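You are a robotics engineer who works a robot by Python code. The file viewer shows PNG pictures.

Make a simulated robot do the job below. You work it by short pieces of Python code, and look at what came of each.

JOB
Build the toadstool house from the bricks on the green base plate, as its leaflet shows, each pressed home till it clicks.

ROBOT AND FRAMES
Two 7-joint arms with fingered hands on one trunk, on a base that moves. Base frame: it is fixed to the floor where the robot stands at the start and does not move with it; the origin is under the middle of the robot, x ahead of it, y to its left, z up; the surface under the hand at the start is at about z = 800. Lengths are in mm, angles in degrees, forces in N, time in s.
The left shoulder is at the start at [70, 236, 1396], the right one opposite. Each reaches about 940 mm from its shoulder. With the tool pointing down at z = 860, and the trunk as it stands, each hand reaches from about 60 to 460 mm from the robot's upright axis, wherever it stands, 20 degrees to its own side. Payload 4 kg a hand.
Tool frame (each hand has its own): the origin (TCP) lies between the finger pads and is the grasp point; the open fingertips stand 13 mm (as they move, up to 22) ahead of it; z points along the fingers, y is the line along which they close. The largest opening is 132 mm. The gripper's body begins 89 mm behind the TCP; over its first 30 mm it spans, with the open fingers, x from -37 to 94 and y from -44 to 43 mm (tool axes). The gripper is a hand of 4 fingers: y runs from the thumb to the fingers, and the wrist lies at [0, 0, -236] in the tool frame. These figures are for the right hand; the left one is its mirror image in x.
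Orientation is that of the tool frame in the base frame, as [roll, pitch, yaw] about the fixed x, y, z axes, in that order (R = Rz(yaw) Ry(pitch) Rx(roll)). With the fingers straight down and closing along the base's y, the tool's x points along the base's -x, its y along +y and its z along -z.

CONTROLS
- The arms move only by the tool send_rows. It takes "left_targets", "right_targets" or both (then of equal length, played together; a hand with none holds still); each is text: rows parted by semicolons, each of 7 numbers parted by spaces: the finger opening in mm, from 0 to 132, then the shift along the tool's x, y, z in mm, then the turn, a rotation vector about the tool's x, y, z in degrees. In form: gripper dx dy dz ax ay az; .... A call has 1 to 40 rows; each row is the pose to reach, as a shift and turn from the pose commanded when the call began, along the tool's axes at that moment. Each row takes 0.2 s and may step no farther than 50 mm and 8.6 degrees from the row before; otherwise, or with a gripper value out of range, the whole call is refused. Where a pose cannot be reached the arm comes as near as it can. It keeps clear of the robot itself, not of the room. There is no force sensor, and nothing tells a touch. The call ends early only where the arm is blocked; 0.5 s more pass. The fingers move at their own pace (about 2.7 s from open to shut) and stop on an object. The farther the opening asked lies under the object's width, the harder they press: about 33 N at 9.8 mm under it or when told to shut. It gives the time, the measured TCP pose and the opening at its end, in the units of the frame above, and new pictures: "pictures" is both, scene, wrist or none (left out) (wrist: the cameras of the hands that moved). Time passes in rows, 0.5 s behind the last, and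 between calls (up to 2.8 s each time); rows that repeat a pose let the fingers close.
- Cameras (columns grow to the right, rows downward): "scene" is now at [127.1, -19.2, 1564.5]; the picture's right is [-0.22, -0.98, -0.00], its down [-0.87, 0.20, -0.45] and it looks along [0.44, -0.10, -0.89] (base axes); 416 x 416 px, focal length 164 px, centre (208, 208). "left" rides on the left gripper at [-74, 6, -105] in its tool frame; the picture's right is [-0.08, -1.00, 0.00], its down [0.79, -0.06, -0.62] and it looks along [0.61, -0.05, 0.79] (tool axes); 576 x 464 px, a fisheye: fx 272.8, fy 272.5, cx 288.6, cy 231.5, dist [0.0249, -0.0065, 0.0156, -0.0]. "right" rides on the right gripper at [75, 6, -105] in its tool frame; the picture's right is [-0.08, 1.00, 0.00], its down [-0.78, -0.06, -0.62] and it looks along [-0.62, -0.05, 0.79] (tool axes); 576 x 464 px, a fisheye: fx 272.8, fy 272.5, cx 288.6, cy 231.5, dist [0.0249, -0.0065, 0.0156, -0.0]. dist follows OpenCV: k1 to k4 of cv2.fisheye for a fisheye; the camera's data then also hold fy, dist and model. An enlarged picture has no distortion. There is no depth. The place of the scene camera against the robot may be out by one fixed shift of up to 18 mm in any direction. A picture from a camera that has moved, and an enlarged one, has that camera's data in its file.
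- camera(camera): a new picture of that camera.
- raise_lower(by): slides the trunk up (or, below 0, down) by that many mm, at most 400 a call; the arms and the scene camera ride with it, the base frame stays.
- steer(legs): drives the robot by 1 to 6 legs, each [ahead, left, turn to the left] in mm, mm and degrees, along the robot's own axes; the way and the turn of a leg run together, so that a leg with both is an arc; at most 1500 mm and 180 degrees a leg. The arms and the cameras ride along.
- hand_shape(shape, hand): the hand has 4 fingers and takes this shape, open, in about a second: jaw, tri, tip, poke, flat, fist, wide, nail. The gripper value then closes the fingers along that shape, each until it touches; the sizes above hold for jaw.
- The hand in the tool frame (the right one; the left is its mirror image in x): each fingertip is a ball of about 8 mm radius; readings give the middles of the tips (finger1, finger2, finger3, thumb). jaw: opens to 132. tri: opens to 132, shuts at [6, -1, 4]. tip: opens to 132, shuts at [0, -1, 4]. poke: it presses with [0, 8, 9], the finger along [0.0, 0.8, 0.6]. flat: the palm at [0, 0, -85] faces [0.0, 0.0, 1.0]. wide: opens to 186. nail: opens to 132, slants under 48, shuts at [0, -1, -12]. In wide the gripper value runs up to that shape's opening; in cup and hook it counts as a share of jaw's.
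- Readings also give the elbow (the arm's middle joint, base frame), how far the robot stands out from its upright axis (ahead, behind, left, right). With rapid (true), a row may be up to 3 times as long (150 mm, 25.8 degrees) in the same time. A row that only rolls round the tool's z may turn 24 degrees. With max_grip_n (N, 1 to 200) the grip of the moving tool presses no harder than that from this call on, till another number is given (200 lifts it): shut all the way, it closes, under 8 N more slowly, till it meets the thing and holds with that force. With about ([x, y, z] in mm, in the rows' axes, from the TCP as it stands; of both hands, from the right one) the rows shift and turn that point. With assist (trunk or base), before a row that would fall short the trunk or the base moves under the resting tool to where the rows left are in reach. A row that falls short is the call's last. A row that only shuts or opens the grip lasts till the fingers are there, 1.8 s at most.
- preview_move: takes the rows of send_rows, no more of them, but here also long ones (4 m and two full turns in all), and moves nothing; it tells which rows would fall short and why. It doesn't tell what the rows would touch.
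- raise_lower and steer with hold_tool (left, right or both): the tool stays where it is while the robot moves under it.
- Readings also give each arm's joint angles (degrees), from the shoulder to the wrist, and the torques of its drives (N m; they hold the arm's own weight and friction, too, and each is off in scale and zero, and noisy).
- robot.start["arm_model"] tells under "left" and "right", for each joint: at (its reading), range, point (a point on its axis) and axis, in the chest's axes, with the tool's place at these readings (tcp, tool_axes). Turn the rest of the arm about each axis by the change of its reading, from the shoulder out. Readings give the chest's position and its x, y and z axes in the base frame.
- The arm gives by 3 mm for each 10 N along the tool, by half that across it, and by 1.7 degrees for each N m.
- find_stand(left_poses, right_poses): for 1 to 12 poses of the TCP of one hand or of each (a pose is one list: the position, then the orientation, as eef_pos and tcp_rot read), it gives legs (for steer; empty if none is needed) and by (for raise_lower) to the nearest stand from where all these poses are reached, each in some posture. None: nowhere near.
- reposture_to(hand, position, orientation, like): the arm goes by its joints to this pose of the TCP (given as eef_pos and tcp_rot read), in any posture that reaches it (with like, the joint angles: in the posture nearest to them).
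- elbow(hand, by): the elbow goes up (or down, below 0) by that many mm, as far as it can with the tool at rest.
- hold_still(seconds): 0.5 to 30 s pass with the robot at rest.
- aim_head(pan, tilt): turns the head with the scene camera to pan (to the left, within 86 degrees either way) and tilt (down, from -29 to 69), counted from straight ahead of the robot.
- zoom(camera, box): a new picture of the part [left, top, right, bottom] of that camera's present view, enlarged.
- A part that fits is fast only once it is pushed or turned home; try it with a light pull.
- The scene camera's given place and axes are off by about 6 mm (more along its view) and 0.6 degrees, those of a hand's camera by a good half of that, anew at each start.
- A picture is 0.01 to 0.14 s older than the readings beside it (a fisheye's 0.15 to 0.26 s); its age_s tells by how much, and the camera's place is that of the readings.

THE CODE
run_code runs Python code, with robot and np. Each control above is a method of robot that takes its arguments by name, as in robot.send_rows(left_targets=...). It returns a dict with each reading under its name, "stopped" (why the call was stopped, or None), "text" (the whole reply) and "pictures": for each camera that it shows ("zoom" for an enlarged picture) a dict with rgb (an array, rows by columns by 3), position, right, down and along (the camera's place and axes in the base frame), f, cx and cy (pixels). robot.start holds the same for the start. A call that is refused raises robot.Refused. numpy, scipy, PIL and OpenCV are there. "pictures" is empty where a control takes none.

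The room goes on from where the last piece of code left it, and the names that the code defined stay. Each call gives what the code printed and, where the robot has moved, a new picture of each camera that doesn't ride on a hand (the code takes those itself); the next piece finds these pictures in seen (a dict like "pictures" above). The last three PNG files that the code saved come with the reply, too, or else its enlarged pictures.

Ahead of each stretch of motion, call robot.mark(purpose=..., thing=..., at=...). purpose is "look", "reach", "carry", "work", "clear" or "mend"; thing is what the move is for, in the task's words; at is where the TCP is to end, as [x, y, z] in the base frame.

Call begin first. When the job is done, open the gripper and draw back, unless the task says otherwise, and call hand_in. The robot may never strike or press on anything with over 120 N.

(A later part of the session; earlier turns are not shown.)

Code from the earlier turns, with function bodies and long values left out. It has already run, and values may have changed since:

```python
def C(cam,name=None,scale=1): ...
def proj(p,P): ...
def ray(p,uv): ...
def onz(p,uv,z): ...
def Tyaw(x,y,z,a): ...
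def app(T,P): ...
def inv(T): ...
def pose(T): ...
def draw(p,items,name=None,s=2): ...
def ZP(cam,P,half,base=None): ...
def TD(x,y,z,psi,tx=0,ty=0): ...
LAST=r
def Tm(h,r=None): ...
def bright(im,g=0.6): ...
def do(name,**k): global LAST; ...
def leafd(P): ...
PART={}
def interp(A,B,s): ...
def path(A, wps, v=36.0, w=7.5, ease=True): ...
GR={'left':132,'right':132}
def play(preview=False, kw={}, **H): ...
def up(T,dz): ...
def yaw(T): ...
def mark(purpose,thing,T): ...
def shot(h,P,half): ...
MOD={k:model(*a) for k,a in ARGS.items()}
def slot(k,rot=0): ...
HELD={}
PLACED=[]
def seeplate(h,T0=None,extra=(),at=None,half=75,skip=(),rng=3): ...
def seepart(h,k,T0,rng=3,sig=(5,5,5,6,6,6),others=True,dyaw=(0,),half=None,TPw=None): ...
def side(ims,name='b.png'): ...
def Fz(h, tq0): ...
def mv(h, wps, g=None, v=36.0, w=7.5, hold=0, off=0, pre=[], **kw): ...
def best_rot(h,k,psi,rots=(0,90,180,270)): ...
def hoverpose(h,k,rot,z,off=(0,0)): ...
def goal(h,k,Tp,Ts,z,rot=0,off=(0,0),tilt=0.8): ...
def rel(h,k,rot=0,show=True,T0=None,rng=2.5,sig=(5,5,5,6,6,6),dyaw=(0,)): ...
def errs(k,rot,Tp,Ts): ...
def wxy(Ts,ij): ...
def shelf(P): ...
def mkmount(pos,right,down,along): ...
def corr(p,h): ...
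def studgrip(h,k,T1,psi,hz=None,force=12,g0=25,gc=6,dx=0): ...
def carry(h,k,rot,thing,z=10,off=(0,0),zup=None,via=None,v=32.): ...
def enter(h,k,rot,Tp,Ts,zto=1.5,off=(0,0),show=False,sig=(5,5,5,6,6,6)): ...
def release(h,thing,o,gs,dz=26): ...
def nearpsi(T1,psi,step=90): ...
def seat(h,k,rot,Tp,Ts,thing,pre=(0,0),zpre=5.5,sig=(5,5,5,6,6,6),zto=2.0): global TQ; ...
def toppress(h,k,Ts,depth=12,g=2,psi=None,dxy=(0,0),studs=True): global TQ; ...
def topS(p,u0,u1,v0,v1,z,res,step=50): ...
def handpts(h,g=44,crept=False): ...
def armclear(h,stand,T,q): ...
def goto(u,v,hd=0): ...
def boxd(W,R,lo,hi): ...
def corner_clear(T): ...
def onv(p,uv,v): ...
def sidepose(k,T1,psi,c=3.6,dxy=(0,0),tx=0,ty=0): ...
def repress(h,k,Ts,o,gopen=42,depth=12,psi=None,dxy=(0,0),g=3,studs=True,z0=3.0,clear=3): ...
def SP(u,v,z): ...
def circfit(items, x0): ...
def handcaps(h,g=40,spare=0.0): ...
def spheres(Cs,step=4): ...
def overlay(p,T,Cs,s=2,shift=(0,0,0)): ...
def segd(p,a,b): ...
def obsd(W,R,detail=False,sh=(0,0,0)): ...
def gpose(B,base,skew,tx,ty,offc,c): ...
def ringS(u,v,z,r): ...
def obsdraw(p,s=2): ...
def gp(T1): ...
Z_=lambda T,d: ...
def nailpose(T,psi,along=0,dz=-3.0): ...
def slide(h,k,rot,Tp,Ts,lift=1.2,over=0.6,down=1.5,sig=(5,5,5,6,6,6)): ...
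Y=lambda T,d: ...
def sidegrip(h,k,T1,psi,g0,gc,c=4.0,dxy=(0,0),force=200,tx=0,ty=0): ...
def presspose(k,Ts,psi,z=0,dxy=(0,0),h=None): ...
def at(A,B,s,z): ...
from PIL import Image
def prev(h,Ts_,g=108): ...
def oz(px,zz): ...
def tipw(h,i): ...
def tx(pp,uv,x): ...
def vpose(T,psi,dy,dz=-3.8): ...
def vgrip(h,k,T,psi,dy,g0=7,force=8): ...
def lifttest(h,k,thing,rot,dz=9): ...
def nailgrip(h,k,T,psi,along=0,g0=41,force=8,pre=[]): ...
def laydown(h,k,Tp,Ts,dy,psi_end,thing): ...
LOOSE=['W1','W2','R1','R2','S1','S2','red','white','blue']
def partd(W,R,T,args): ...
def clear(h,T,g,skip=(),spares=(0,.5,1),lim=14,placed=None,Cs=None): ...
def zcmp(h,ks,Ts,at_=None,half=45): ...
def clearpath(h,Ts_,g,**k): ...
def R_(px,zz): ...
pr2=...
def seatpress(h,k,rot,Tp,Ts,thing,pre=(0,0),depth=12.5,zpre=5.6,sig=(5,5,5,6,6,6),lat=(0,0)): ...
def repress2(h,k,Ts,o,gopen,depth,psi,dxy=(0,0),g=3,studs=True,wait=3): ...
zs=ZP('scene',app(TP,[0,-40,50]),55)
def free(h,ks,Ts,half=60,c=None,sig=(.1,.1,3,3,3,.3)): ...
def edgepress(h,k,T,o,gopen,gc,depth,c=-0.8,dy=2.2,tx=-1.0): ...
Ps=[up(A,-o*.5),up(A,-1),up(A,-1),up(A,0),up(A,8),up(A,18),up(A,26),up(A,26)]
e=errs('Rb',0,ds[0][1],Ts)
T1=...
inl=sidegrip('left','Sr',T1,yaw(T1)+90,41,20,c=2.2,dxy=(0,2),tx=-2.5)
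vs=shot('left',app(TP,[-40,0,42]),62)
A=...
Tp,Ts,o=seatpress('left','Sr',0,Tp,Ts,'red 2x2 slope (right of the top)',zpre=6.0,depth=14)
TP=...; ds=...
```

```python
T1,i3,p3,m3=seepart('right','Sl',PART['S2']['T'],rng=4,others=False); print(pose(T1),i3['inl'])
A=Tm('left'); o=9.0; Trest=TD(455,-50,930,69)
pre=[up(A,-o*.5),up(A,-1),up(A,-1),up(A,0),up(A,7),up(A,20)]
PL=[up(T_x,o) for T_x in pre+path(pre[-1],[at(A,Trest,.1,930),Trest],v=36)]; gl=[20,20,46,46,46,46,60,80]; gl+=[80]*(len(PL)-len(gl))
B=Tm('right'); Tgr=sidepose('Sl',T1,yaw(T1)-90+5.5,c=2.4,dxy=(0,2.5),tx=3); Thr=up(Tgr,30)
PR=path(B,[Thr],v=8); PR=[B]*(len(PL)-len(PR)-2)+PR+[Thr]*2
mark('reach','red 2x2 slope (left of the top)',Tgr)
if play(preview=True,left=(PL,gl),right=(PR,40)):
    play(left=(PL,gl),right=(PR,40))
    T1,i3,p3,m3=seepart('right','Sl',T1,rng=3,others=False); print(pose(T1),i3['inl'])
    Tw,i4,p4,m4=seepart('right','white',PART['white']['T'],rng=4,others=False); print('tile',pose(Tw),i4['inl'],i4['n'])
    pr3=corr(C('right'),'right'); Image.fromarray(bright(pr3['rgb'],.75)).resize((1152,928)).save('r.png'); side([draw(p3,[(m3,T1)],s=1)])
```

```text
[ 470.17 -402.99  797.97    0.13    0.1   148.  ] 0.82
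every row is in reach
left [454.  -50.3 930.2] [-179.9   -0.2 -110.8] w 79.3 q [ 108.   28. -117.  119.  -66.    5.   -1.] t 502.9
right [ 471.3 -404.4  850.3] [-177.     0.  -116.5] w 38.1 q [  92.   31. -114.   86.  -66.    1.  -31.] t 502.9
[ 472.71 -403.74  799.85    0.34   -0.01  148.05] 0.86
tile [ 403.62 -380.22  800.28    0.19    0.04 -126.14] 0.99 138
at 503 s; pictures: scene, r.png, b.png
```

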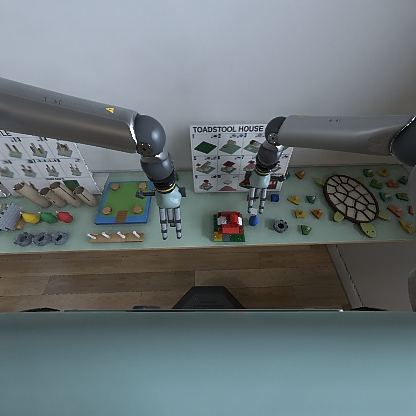

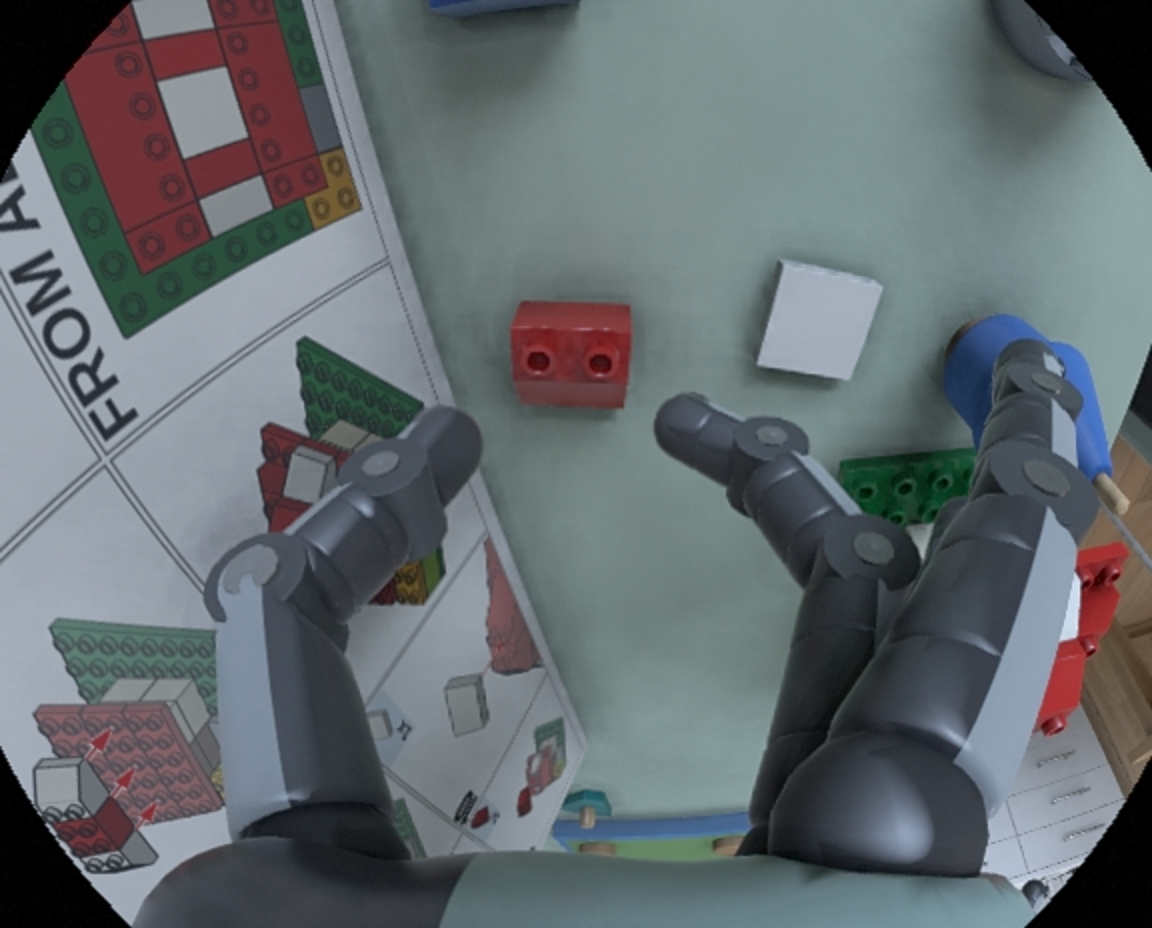

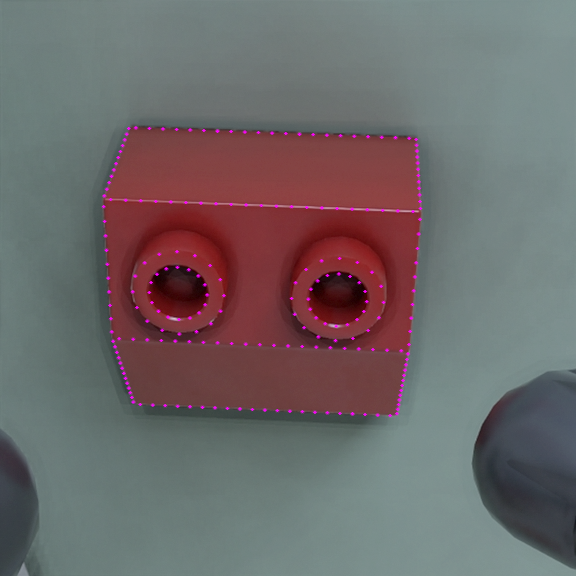

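```python
F_=onz(pr3,np.array([[340,20],[400,250],[450,395],[540,650]])/2.,801.); print('leaflet foot',leafd(F_).round(1))
def tri2(obs):
    A_=np.zeros((3,3)); b_=np.zeros(3)
    for pp,uv in obs:
        d=ray(pp,np.array(uv,float)); d/=np.linalg.norm(d); M=np.eye(3)-np.outer(d,d); A_+=M; b_+=M@pp['position']
    return np.linalg.solve(A_,b_)
print('cone tip',tri2([(pr3,(1119/2,507/2)),(pr2,((1255-864)/1.5,147/1.5))]))
Tg=sidepose('Sl',T1,yaw(T1)-90+5.5,c=2.4,dxy=(0,2.5),tx=3)
print(clearpath('right',[up(Tg,z_) for z_ in(0,10,20)],40,skip=('S2',),spares=(0,),lim=15))
print([app(Tg,x).round(1) for x in([23,102,-12],[-23,102,-12])])
im=pr3['rgb'].copy()
import cv2
im=cv2.resize(bright(im,.75),(1152,928))
for zz,r_ in[(800.4,17),(825,17),(835,21),(845,21),(868,3),(878,2.5)]:
    a=np.linspace(0,6.28,50); uv=proj(pr3,np.c_[353.5+r_*np.cos(a),-348+r_*np.sin(a),0*a+zz])*2
    for u,v in uv: cv2.circle(im,(int(u),int(v)),1,(255,0,255),-1)
Image.fromarray(im[250:560,880:1152]).resize((816,930),Image.LANCZOS).save('r.png')
```

```text
leaflet foot [ 2.7  1.5  2.3 -0.2]
cone tip [ 352.59117815 -346.34698854  878.70209587]
{'leaf': 2.8, 'cone': 5.8}
[array([ 369.2, -380.7,  827.7]), array([ 389.7, -339.5,  827.7])]
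at 503 s; pictures: r.png
```

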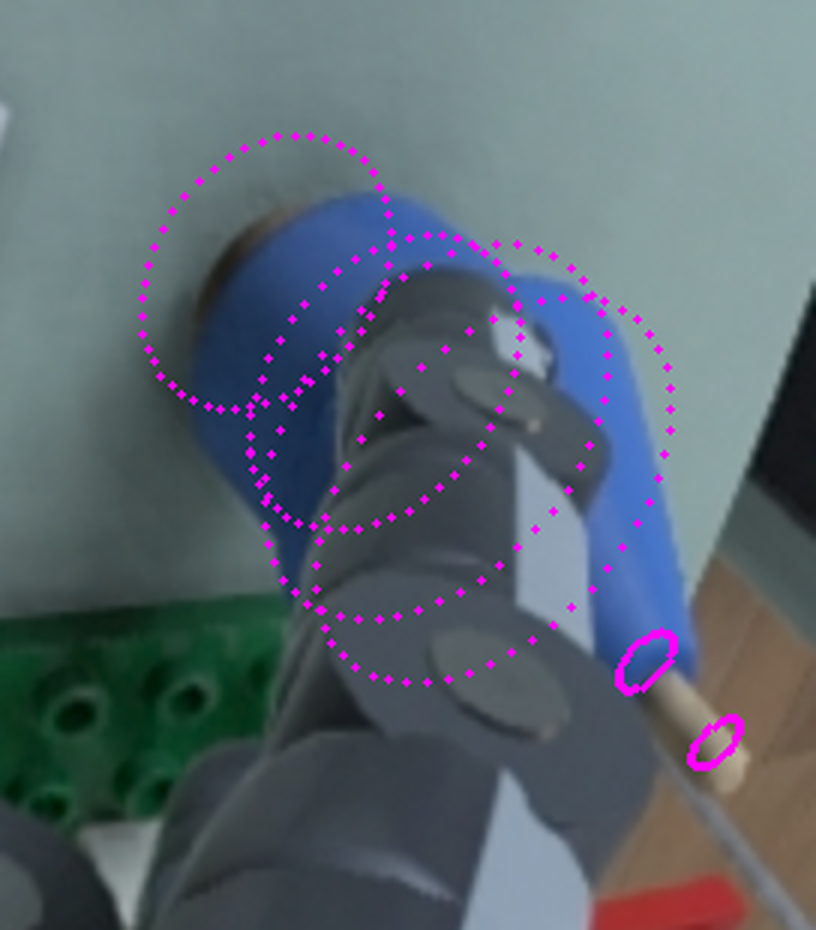

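```python
PART['white']['T']=Tw; PART['S2']['T']=T1
Tg=sidepose('Sl',T1,yaw(T1)-90+5.5,c=2.5,dxy=(4,2.5),tx=3); B=Tm('right')
print(clearpath('right',[up(Tg,z_) for z_ in(0,10,20)],45,skip=('S2',),spares=(0,),lim=15), app(inv(Tg),T1[:3,3]))
Ps=path(B,[up(Tg,22),up(Tg,10),Tg],v=8,w=4)+[Tg]; gs=[45]*len(Ps)
Ps+=[Tg,up(Tg,2),up(Tg,8),up(Tg,20),up(Tg,34),up(Tg,42),up(Tg,42)]; gs+=[18]*7
if app(inv(Tg),T1[:3,3])[1]<0 and play(preview=True,right=(Ps,gs)):
    play(kw=dict(max_grip_n=12),right=(Ps,gs)); print(LAST['right_fingertips'])
    Tq,i1,p1,m1=seepart('right','Sl',Tm('right')@inv(Tg)@T1@Tyaw(4,0,0,0),rng=5,others=False,dyaw=(0,3,6)); HELD['right']=inv(Tm('right'))@Tq; print('held',pose(HELD['right']),i1['inl'])
    LOOSE.remove('S2'); print('tips in part',app(inv(HELD['right']),np.array(LAST['right_fingertips'])[[1,3]]).round(1))
    if i1['inl']>0.7 and 24<LAST['right_grip_width']<34:
        Th=hoverpose('right','Sl',0,11,(-6,0)); A=Tm('right'); zup=Th[2,3]+24; mark('carry','red 2x2 slope (left of the top)',Th)
        mv('right',[up(A,zup-A[2,3]-12),at(A,Th,.12,zup),at(A,Th,.97,zup),up(Th,10),Th],v=30,hold=2,max_grip_n=200)
        Tp,Ts,p=rel('right','Sl',0,rng=4); print('tips in part',app(inv(HELD['right']),np.array(LAST['right_fingertips'])[[1,3]]).round(1))
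    else: side([draw(p1,[(m1,Tq)],s=1)])
```

```text
{'white': 12.3, 'leaf': 5.7, 'cone': 2.5} [-2.10506508 -3.34060606 21.31313974]
every row is in reach
right [ 466.5 -406.3  862.9] [-177.     0.  -116.5] w 27.8 q [  94.   32. -114.   87.  -66.    2.  -30.] t 506.7
[[23.2, 77.4, 4.0], [-0.1, 20.8, 4.8], [-23.0, 83.3, 2.8], [0.0, -23.0, 3.0]]
held [  -2.71    0.9    20.41 -179.47    2.2    94.04] 0.95
tips in part [[ 20.2   4.1  14.8]
 [-23.3   1.2  18.3]]
right [ 379.6 -222.4  903.2] [-177.9    0.5 -106.8] w 27.1 q [ 102.   21. -114.  116.  -67.   -1.   -2.] t 509.4
Sl err(i,j,z,tilt,yaw) [-5.81 -1.04 13.14  1.29  0.42  1.33] inl 0.85 0.67 sd [0.15 0.24 0.31] | plate [ 372.94 -240.27  799.92 -111.71] | cam [ -1.31 -13.97 139.06]
tips in part [[ 19.7   3.8  14.7]
 [-23.2   1.2  17. ]]
at 509 s; pictures: scene, b.png
```

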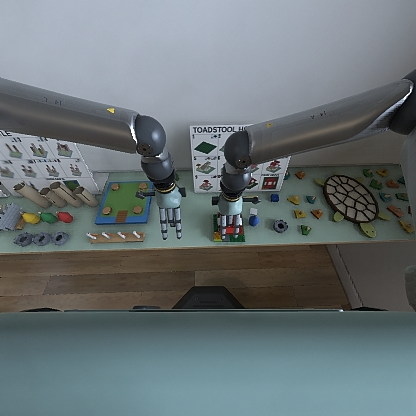

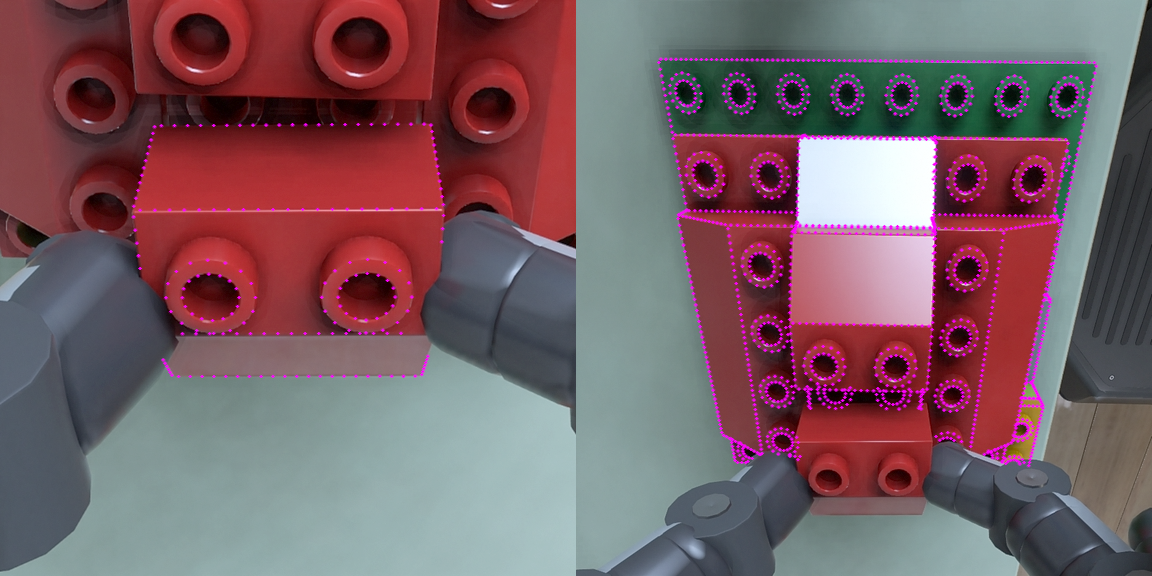

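```python
Tp,Ts,o=seatpress('right','Sl',0,Tp,Ts,'red 2x2 slope (left of the top)',pre=(-1.1,0),zpre=6.4,depth=14)
if o is not None:
    PLACED.append('Sl'); TP=Ts; p,ds=zcmp('right',['Sl','Sr','Wr','Rf','Rb'],Ts,half=50)
    side([shot('right',app(Ts@slot('Sl'),[0,16,19]),22)['rgb'],shot('left',app(Ts@slot('Sl'),[0,-16,0]),30)['rgb']],'c.png')
```

```text
right [ 379.8 -226.6  897.3] [-178.9    0.6 -108.2] w 27.1 q [ 101.   22. -115.  115.  -67.   -1.   -2.] t 510.5
Sl err(i,j,z,tilt,yaw) [-0.91  0.76  6.75  0.63  0.47 -0.  ] inl 0.75 0.68 sd [0.17 0.33 0.39] | plate [ 372.93 -239.2   800.54 -111.85] | cam [ -1.43 -13.96 138.93]
right [ 378.8 -227.4  893.5] [-179.     0.1 -108.6] w 27.1 q [ 100.   21. -115.  115.  -67.   -1.   -2.] t 511.8
Sl err(i,j,z,tilt,yaw) [-0.06 -0.01  3.33  0.4  -0.25 -0.05] inl 0.77 0.69 sd [0.16 0.35 0.42] | plate [ 372.61 -239.71  800.41 -111.83] | cam [ -1.29 -13.92 138.61]
[-1.9 -1.4 -1.4]
engaged True
right [ 380.  -228.4  887.5] [-179.3    0.4 -108.5] w 29.0 q [ 100.   21. -115.  113.  -66.   -1.   -3.] t 513.1
F [  1.4   7.  -33.3] o 9.0 [[23.2, 77.4, 4.0], [-0.1, 22.1, 5.0], [-23.2, 76.9, 3.5], [0.3, -20.2, 2.2]]
Sl state(i,j,z,tilt,yaw) [-0.    0.01  0.02 -0.2  -0.13  0.03] inl 0.84 0.71 sd [0.21 0.24 0.32]
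tips in part [[ 20.1   3.4  11.9]
 [-22.1   1.4  15.5]]
[('Sl', 0.12, 0.84, 153), ('Sr', 0.0, 0.89, 202), ('Wr', 1.22, 0.96, 99), ('Rf', 0.03, 0.69, 199), ('Rb', -0.03, 0.54, 213)]
at 513 s; pictures: scene, z.png, b.png, c.png
```

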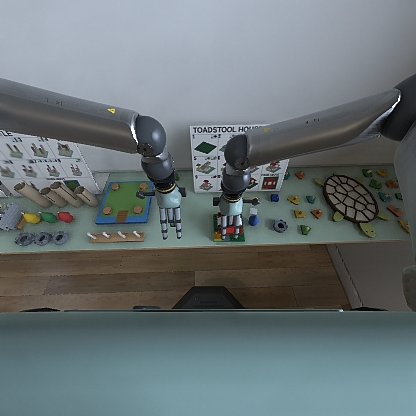

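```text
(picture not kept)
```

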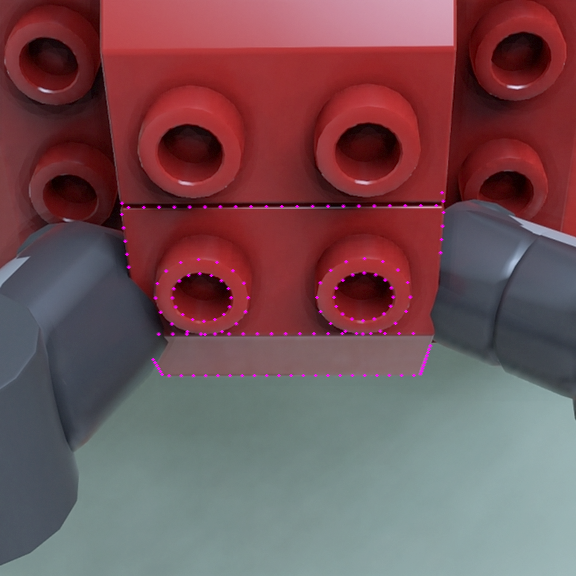

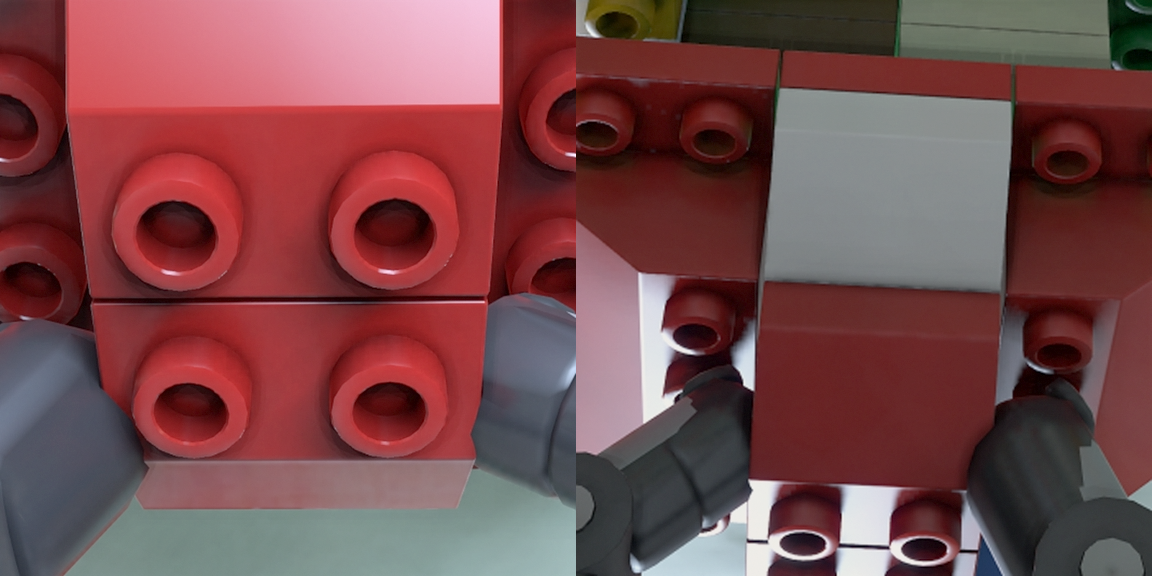

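```python
T0=PART['white']['T']; psi=yaw(T0)+90; Tg=nailpose(T0,psi); Th=up(Tg,92); A=Tm('right'); o=9.0
print(psi,clearpath('right',[up(Tg,z_+14) for z_ in(0,20,40,60)],56,skip=('white',),spares=(0,1),lim=20),clearpath('right',[up(Tg,z_) for z_ in(70,92)],132,skip=('white',),spares=(0,),lim=20))
pre=[up(A,-o*.5),up(A,-1),up(A,-1),up(A,0),up(A,7),up(A,20)]
PR=[up(T_x,o) for T_x in pre+path(pre[-1],[at(A,Th,.08,922),at(A,Th,.8,920),Th],v=36,w=8.2)]; gr=[18,18,44,44,44,44,60,80]; gr+=[80]*(len(PR)-len(gr))
mark('reach','white tile',Tg)
if play(preview=True,right=(PR,gr)):
    play(right=(PR,gr)); do('hand_shape',shape='nail',hand='right'); GR['right']=132; TIPZ=-2.0
    A=Tm('right'); Tu=up(Tg,30); Ps=[interp(A,Tu,s) for s in (.03,.08,.15,.25,.37,.5,.64,.78,.9,.97,1,1)]
    if play(preview=True,right=(Ps,41)):
        play(right=(Ps,41))
        T1,inf,p,m=seepart('right','white',T0,rng=4,others=False); print(pose(T1),inf['inl'])
        TsL,i2,p2,m2=seeplate('left',at=[0,0,45],rng=5); print(pose(TsL),i2['inl']); p4,ds=zcmp('left',['Sl','Sr','Wl','Rf','Rb'],TsL,half=60)
        side([draw(p,[(m,T1)],s=1),draw(p4,ds,s=1)]); Image.fromarray(bright(C('right')['rgb'],.75)).resize((1152,928)).save('r.png')
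```

```text
-36.13898530909019 {'@Pb': 16.9, '@base': 6.2, '@Rb': 19.3} {}
every row is in reach
right [ 402.5 -381.6  887.9] [180.    0.3 143.8] w 78.0 q [  98.   38. -113.  103.  -70.    1.   78.] t 518.8
every row is in reach
right [ 403.5 -378.9  827.9] [-179.8   -0.4  144. ] w 43.8 q [  92.   36. -117.   98.  -65.   -2.   76.] t 522.5
[ 403.61 -380.48  800.12   -0.39    0.04 -126.08] 0.97
[ 374.61 -242.76  800.1     0.2    -0.03 -111.31] 0.67
[('Sl', 0.02, 0.58, 202), ('Sr', -0.01, 0.63, 130), ('Wl', 0.61, 0.55, 104), ('Rf', 0.03, 0.49, 304), ('Rb', -0.02, 0.71, 298)]
at 522 s; pictures: scene, b.png, r.png
```

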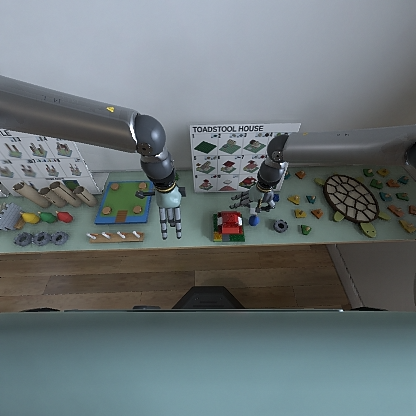

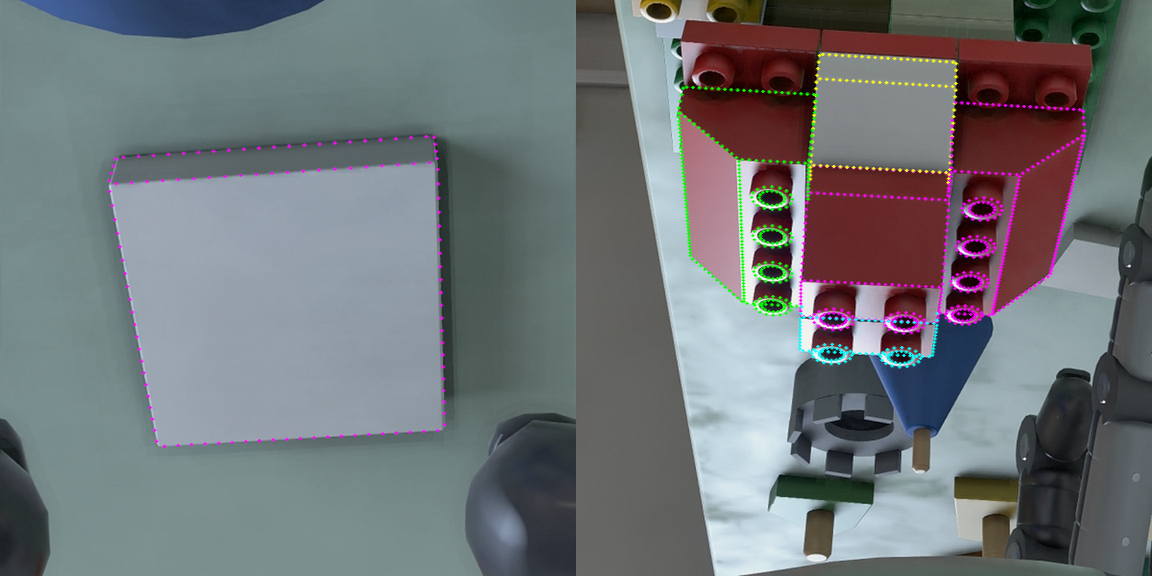

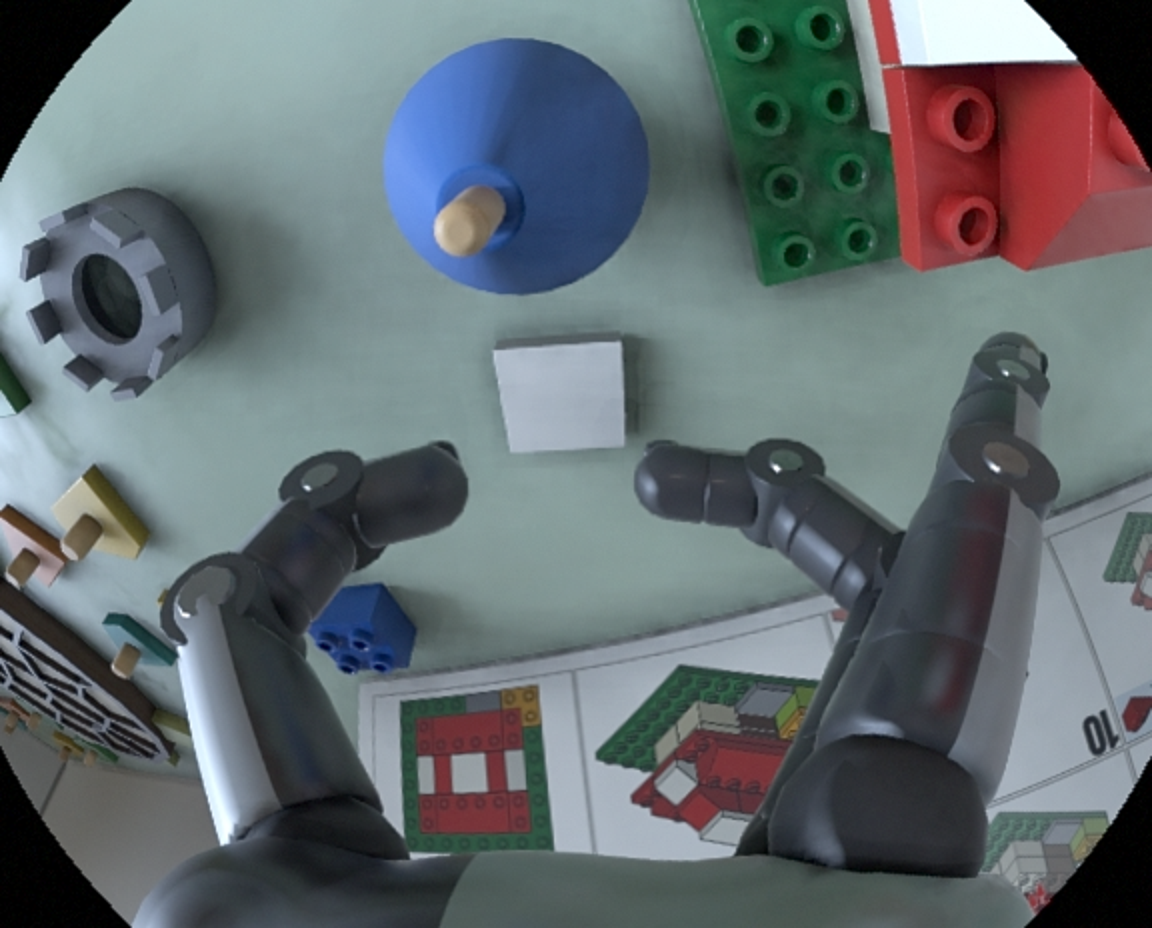

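```python
ok=nailgrip('right','white',T1,yaw(T1)+90); LOOSE.remove('white')
if ok:
    rot=best_rot('right','white',-21); print(rot)
    Th=hoverpose('right','white',rot,9); A=Tm('right'); mark('carry','white tile (top of the roof)',Th); zup=922
    mv('right',[up(A,zup-A[2,3]-12),at(A,Th,.12,zup),at(A,Th,.92,zup),Th],pre=[up(A,3),up(A,10)],v=36,hold=2)
    Tp,Ts,p=rel('right','white',rot,rng=3); print(pose(HELD['right']),LAST['right_fingertips'])
```

```text
right [ 404.1 -381.   798.7] [179.6   0.1 144. ] w 24.9 q [  89.   35. -117.   95.  -62.   -4.   74.] t 525.9
[[22.9, 97.0, -6.9], [-0.2, 18.7, -11.0], [-22.9, 94.5, -5.4], [0.7, -24.0, -12.7]]
held [  0.15  -1.46   1.4  179.84   0.36 -89.87] 0.9
0
right [ 374.5 -238.9  898.3] [-179.9   -0.1  157.8] w 23.1 q [  99.   24. -113.  114.  -69.    0.   90.] t 528.6
white err(i,j,z,tilt,yaw) [-1.32  1.12  6.62 -0.51  0.27 -0.1 ] inl 1.0 0.68 sd [0.22 0.4  0.51] | plate [ 373.57 -240.53  801.41 -112.  ] | cam [ -3.3   -4.12 122.54]
[  -0.12   -0.64    0.66 -179.95   -0.43  -90.11] [[23.6, 77.9, 3.3], [-0.2, 18.7, -11.0], [-22.6, 78.5, 4.1], [-0.3, -22.9, -12.4]]
at 529 s; pictures: scene, b.png
```

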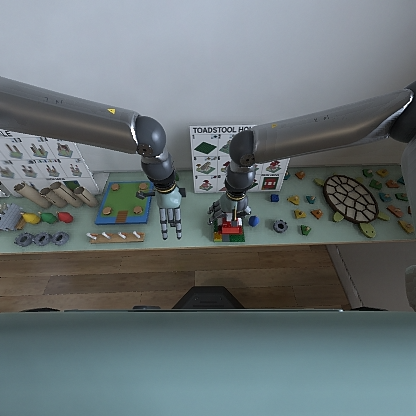

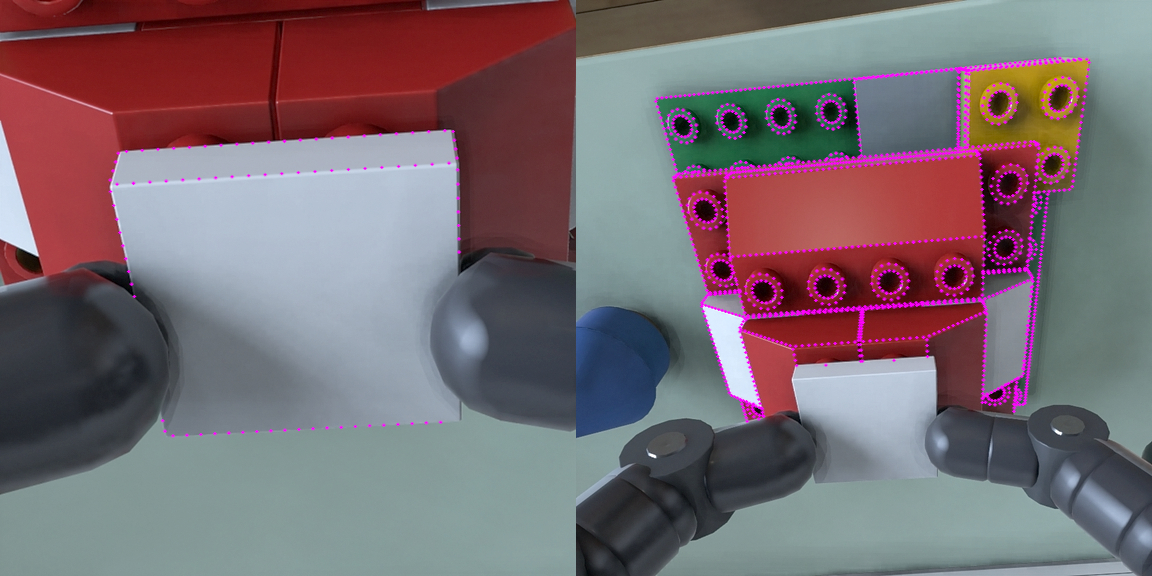

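```python
def leftview(Tp,Ts,k='white'):
    TsL,i2,p2,m2=seeplate('left',T0=TsL0,at=[0,0,60],rng=2,half=70); Tl=TsL@inv(Ts)@Tp
    q=shot('left',app(Tl,[0,0,3]),30); return TsL,Tl,q
TsL0=TsL
TsL,Tl,q=leftview(Tp,Ts)
side([draw(q,[(MOD['white'],Tl),(MOD['Sl'],TsL@slot('Sl'))],s=1),q['rgb']],'c.png')
```

```text
at 529 s; pictures: c.png
```

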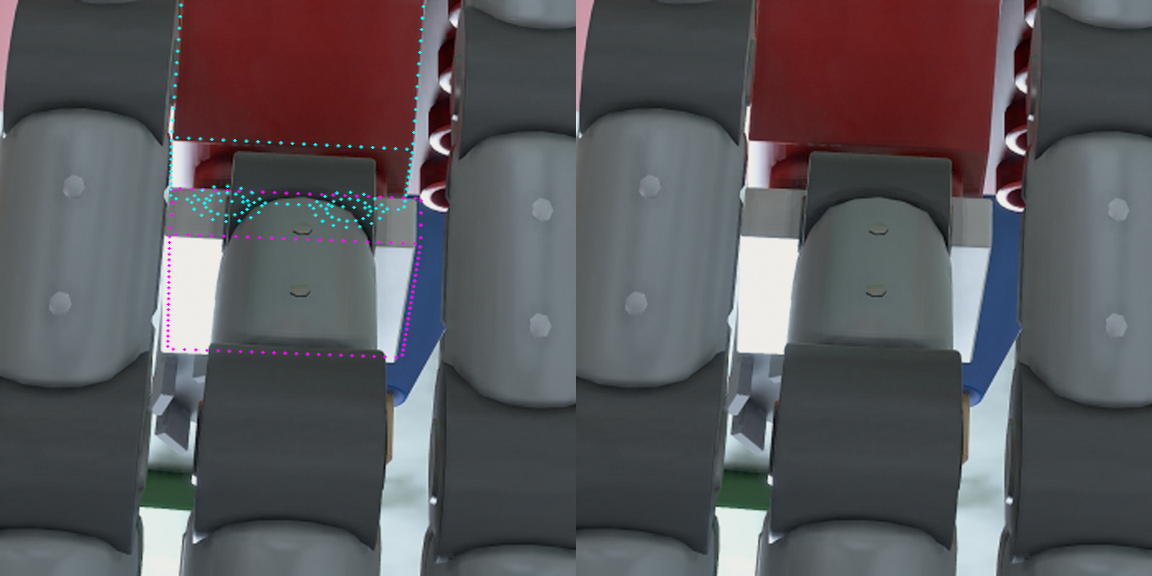

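```python
off_=(0,0.65); h='right'; k='white'
G=goal(h,k,Tp,Ts,5.2,rot,off_); play(right=([G,G,G],0))
Tp,Ts,p=rel(h,k,rot,show=False); TQ=np.array(LAST['right_joint torques']); mark('work','white tile: set it on the studs',up(Tm(h),-4))
Tp,Ts=enter(h,k,rot,Tp,Ts,zto=1.0,off=off_); print(Fz(h,TQ),LAST['right_fingertips'])
TsL,Tl,q=leftview(Tp,Ts)
side([draw(q,[(MOD['white'],up(TsL@slot('white'),3.2)),(MOD['Sl'],TsL@slot('Sl'))],s=1),shot('right',app(Tp,[0,0,3]),26)['rgb']],'c.png')
```

```text
right [ 374.1 -239.6  895.3] [-179.9    0.2  158.3] w 23.1 q [  99.   24. -113.  115.  -69.   -1.   90.] t 529.3
white err(i,j,z,tilt,yaw) [-0.39 -0.6   5.32 -0.22  0.16  0.33] inl 0.98 0.7 sd [0.22 0.4  0.51] | plate [ 374.66 -240.89  799.9  -111.99] | cam [ -3.28  -4.14 122.3 ]
right [ 375.1 -240.7  894.3] [-179.4    0.6  157.8] w 23.5 q [  99.   23. -113.  115.  -69.   -2.   90.] t 530.6
white err(i,j,z,tilt,yaw) [-0.06  0.46  3.24 -0.13 -0.33 -0.08] inl 0.98 0.7 sd [0.21 0.38 0.49] | plate [ 374.62 -241.2   801.22 -112.01] | cam [ -3.27  -4.04 122.07]
[ 0.5  2.  -4.6] [[23.6, 77.9, 3.3], [-0.2, 18.7, -11.0], [-22.6, 78.5, 4.1], [-0.3, -22.9, -12.4]]
at 531 s; pictures: scene, z.png, c.png
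```

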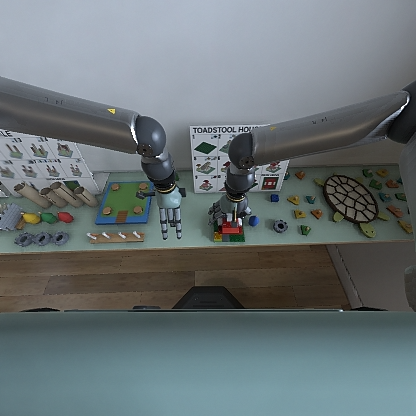

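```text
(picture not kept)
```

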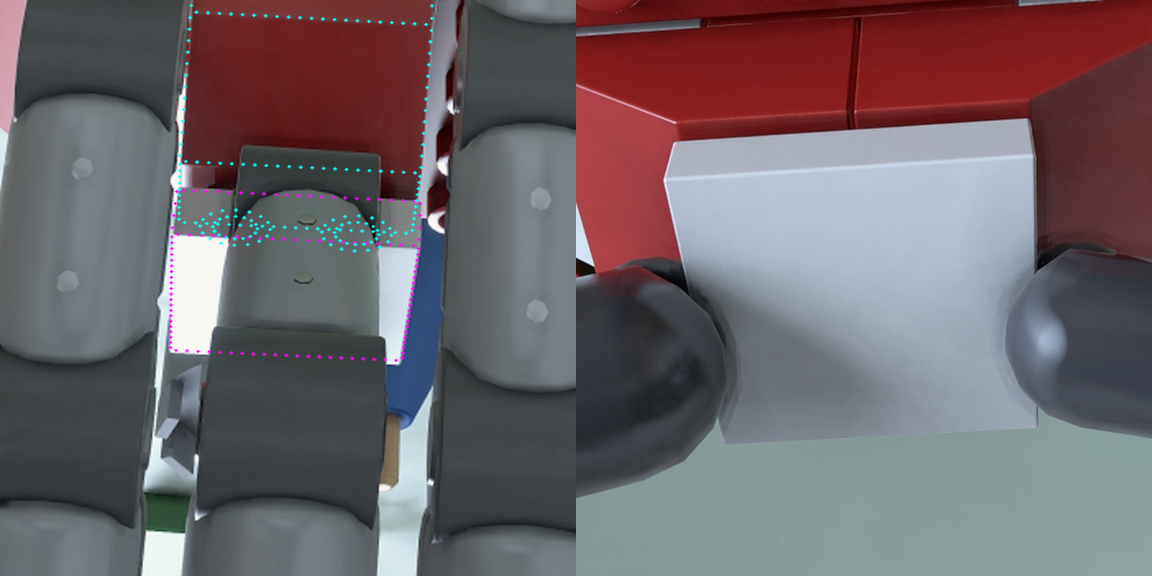

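```python
psi=yaw(Tm('right'))-180
mark('work','white tile: press home',presspose('white',Ts,psi))
o=repress2('right','white',Ts,1.5,40,15,psi,g=4,studs=False)
TsL,i2,p2,m2=seeplate('left',T0=TsL0,at=[0,0,60],rng=2,half=70); q=shot('left',app(TsL@slot('white'),[0,0,0]),26)
side([draw(q,[(MOD['white'],TsL@slot('white'))],s=1),shot('right',app(Ts@slot('white'),[0,-16,0]),22)['rgb']],'c.png')
```

```text
right [ 374.2 -239.8  888. ] [179.7   0.1 157.8] w 8.6 q [  99.   24. -114.  114.  -68.   -1.   89.] t 534.7
F [ -0.2   6.7 -26.7] offset 7.8 [[23.2, 97.4, -8.3], [0.0, 5.4, -15.5], [-23.1, 93.5, -5.4], [0.5, -11.6, -18.2]]
at 535 s; pictures: scene, c.png
```

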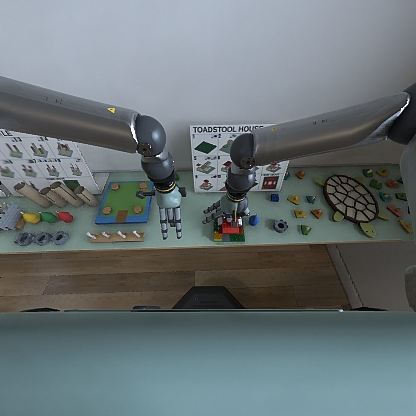

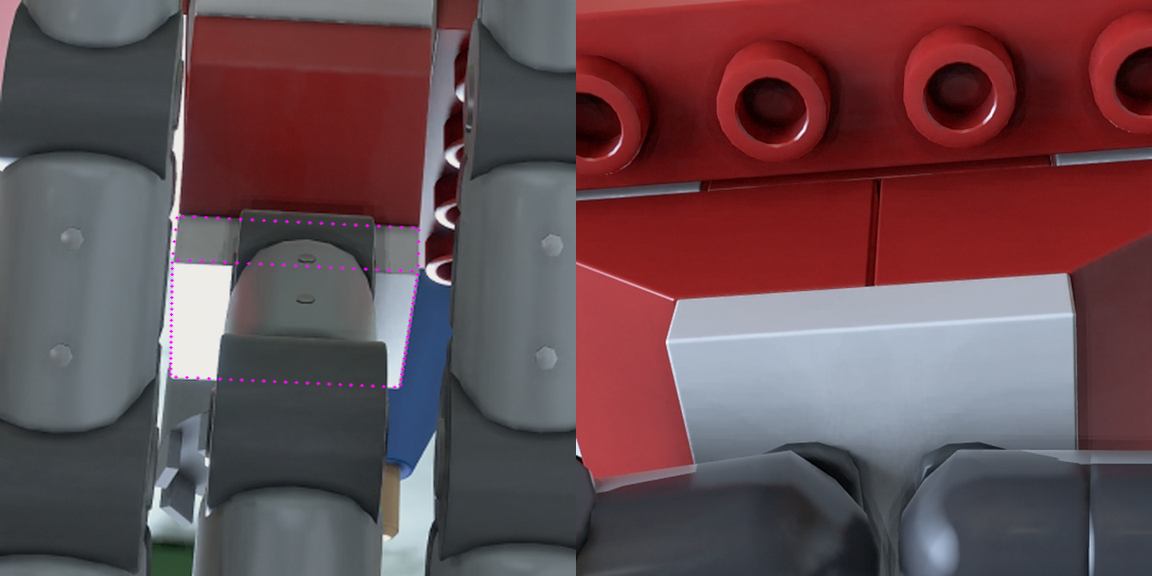

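```python
PLACED.append('white'); A=Tm('right'); Tend=TD(345,-400,985,-10)
mark('clear','toadstool house',Tend)
pre=[up(A,-o*.5),up(A,1),up(A,10)]
PR=[up(T_x,o) for T_x in pre+path(pre[-1],[up(A,45),at(A,Tend,.3,965),Tend],v=32)+[Tend]]; gr=[4,4,4,30,60,90,110]; gr+=[110]*(len(PR)-len(gr))
if play(preview=True,right=(PR,gr)): play(right=(PR,gr))
TsL,i2,p2,m2=seeplate('left',T0=TsL0,at=[0,0,45],rng=2,half=75); print(pose(TsL),i2['inl'])
zcmp('left',['white','Sl','Sr','Rf','Rb','Pf','Pb'],TsL,half=70)
ql=shot('left',app(TsL,[-20,0,48]),72); qr=shot('right',app(TsL,[10,0,48]),80); zs=ZP('scene',app(TsL,[0,0,45]),85)
Image.fromarray(bright(ql['rgb'][::-1,::-1],.7)).resize((1152,1152),Image.LANCZOS).save('l.png')
Image.fromarray(bright(qr['rgb'],.75)).resize((1152,1152),Image.LANCZOS).save('r.png')
zl=robot.zoom(camera='scene',box=[186,120,304,238])['pictures']['zoom']
Image.fromarray(np.hstack([cv2.resize(bright(zs['rgb'],.75),(832,832),interpolation=cv2.INTER_LANCZOS4),cv2.resize(bright(zl['rgb'],.75),(832,832),interpolation=cv2.INTER_LANCZOS4)])).save('s.png')
```

```text
every row is in reach
right [ 343.7 -401.3  983.3] [-179.9   -0.3  169.8] w 97.3 q [ 117.   47. -120.  118.  -73.   11.   56.] t 537.6
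[ 374.44 -243.14  801.25    0.19   -0.05 -111.39] 0.67
Traceback (most recent call last):
  File "code184", line 7, in <module>
    zcmp('left',['white','Sl','Sr','Rf','Rb','Pf','Pb'],TsL,half=70)
    ~~~~^^^^^^^^^^^^^^^^^^^^^^^^^^^^^^^^^^^^^^^^^^^^^^^^^^^^^^^^^^^^
  File "code150", line 8, in zcmp
    m=msub(m,ok); T,inf=fit(m,T0,p,sig=(.02,.02,3,.05,.05,.05),ws=(.8,.6,.5,.4,.3)); out.append((k,float(pose(inv(T0)@T)[2].round(2)),inf['inl'],inf['n'])); ds.append((m,T))
                        ~~~^^^^^^^^^^^^^^^^^^^^^^^^^^^^^^^^^^^^^^^^^^^^^^^^^^^^^^^^
  File "code14", line 83, in fit
    W=np.concatenate([M['w'] for M in Ms])
ValueError: need at least one array to concatenate
at 538 s; pictures: scene, 1442_zoom.png, 1444_zoom.png
```

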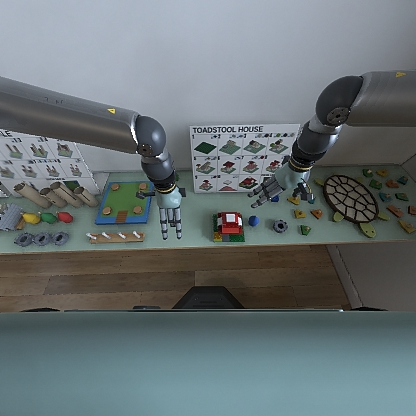

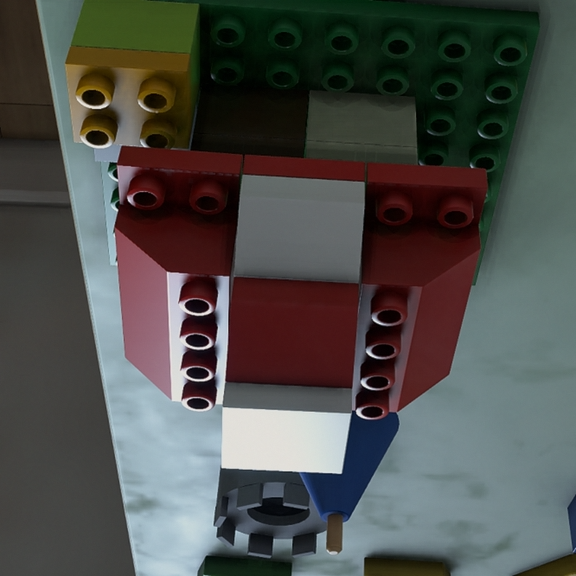

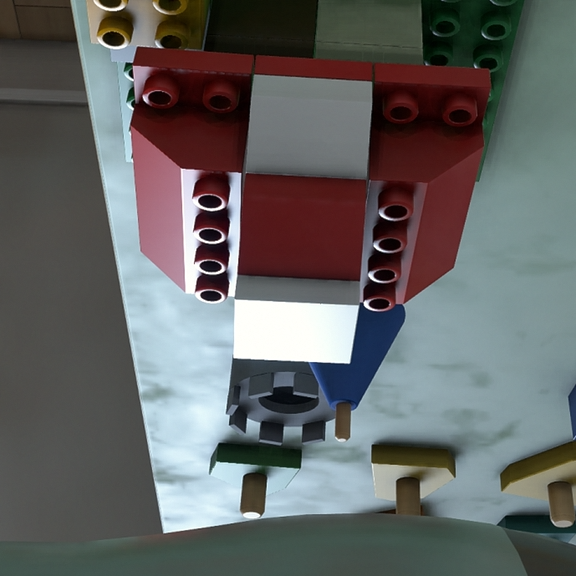

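```python
for k in ['white','Sl','Sr','Rf','Rb','Pf','Pb','orange']:
    try: zcmp('left',[k],TsL,half=55)
    except Exception as e: print(k,'unseen')
ql=shot('left',app(TsL,[-20,0,52]),62); qr=shot('right',app(TsL,[10,0,48]),75); zs=ZP('scene',app(TsL,[0,0,45]),85)
Image.fromarray(np.hstack([cv2.resize(bright(ql['rgb'][::-1,::-1],.65),(900,900),interpolation=cv2.INTER_LANCZOS4),cv2.resize(bright(qr['rgb'],.75),(900,900),interpolation=cv2.INTER_LANCZOS4)])).save('l.png')
zl=robot.zoom(camera='scene',box=[186,110,304,228])['pictures']['zoom']
Image.fromarray(np.hstack([cv2.resize(bright(zs['rgb'],.75),(900,900),interpolation=cv2.INTER_LANCZOS4),cv2.resize(bright(zl['rgb'],.75),(900,900),interpolation=cv2.INTER_LANCZOS4)])).save('s.png')
print(LAST['left_grip_width'],LAST['right_grip_width'])
```

```text
[('white', 0.16, 0.74, 113)]
[('Sl', 0.57, 0.65, 104)]
Sr unseen
[('Rf', 0.09, 0.53, 305)]
[('Rb', 0.04, 0.73, 297)]
[('Pf', -0.18, 0.59, 138)]
[('Pb', -0.1, 0.75, 138)]
[('orange', 0.03, 0.81, 260)]
79.3 97.3
at 538 s; pictures: l.png, s.png
```

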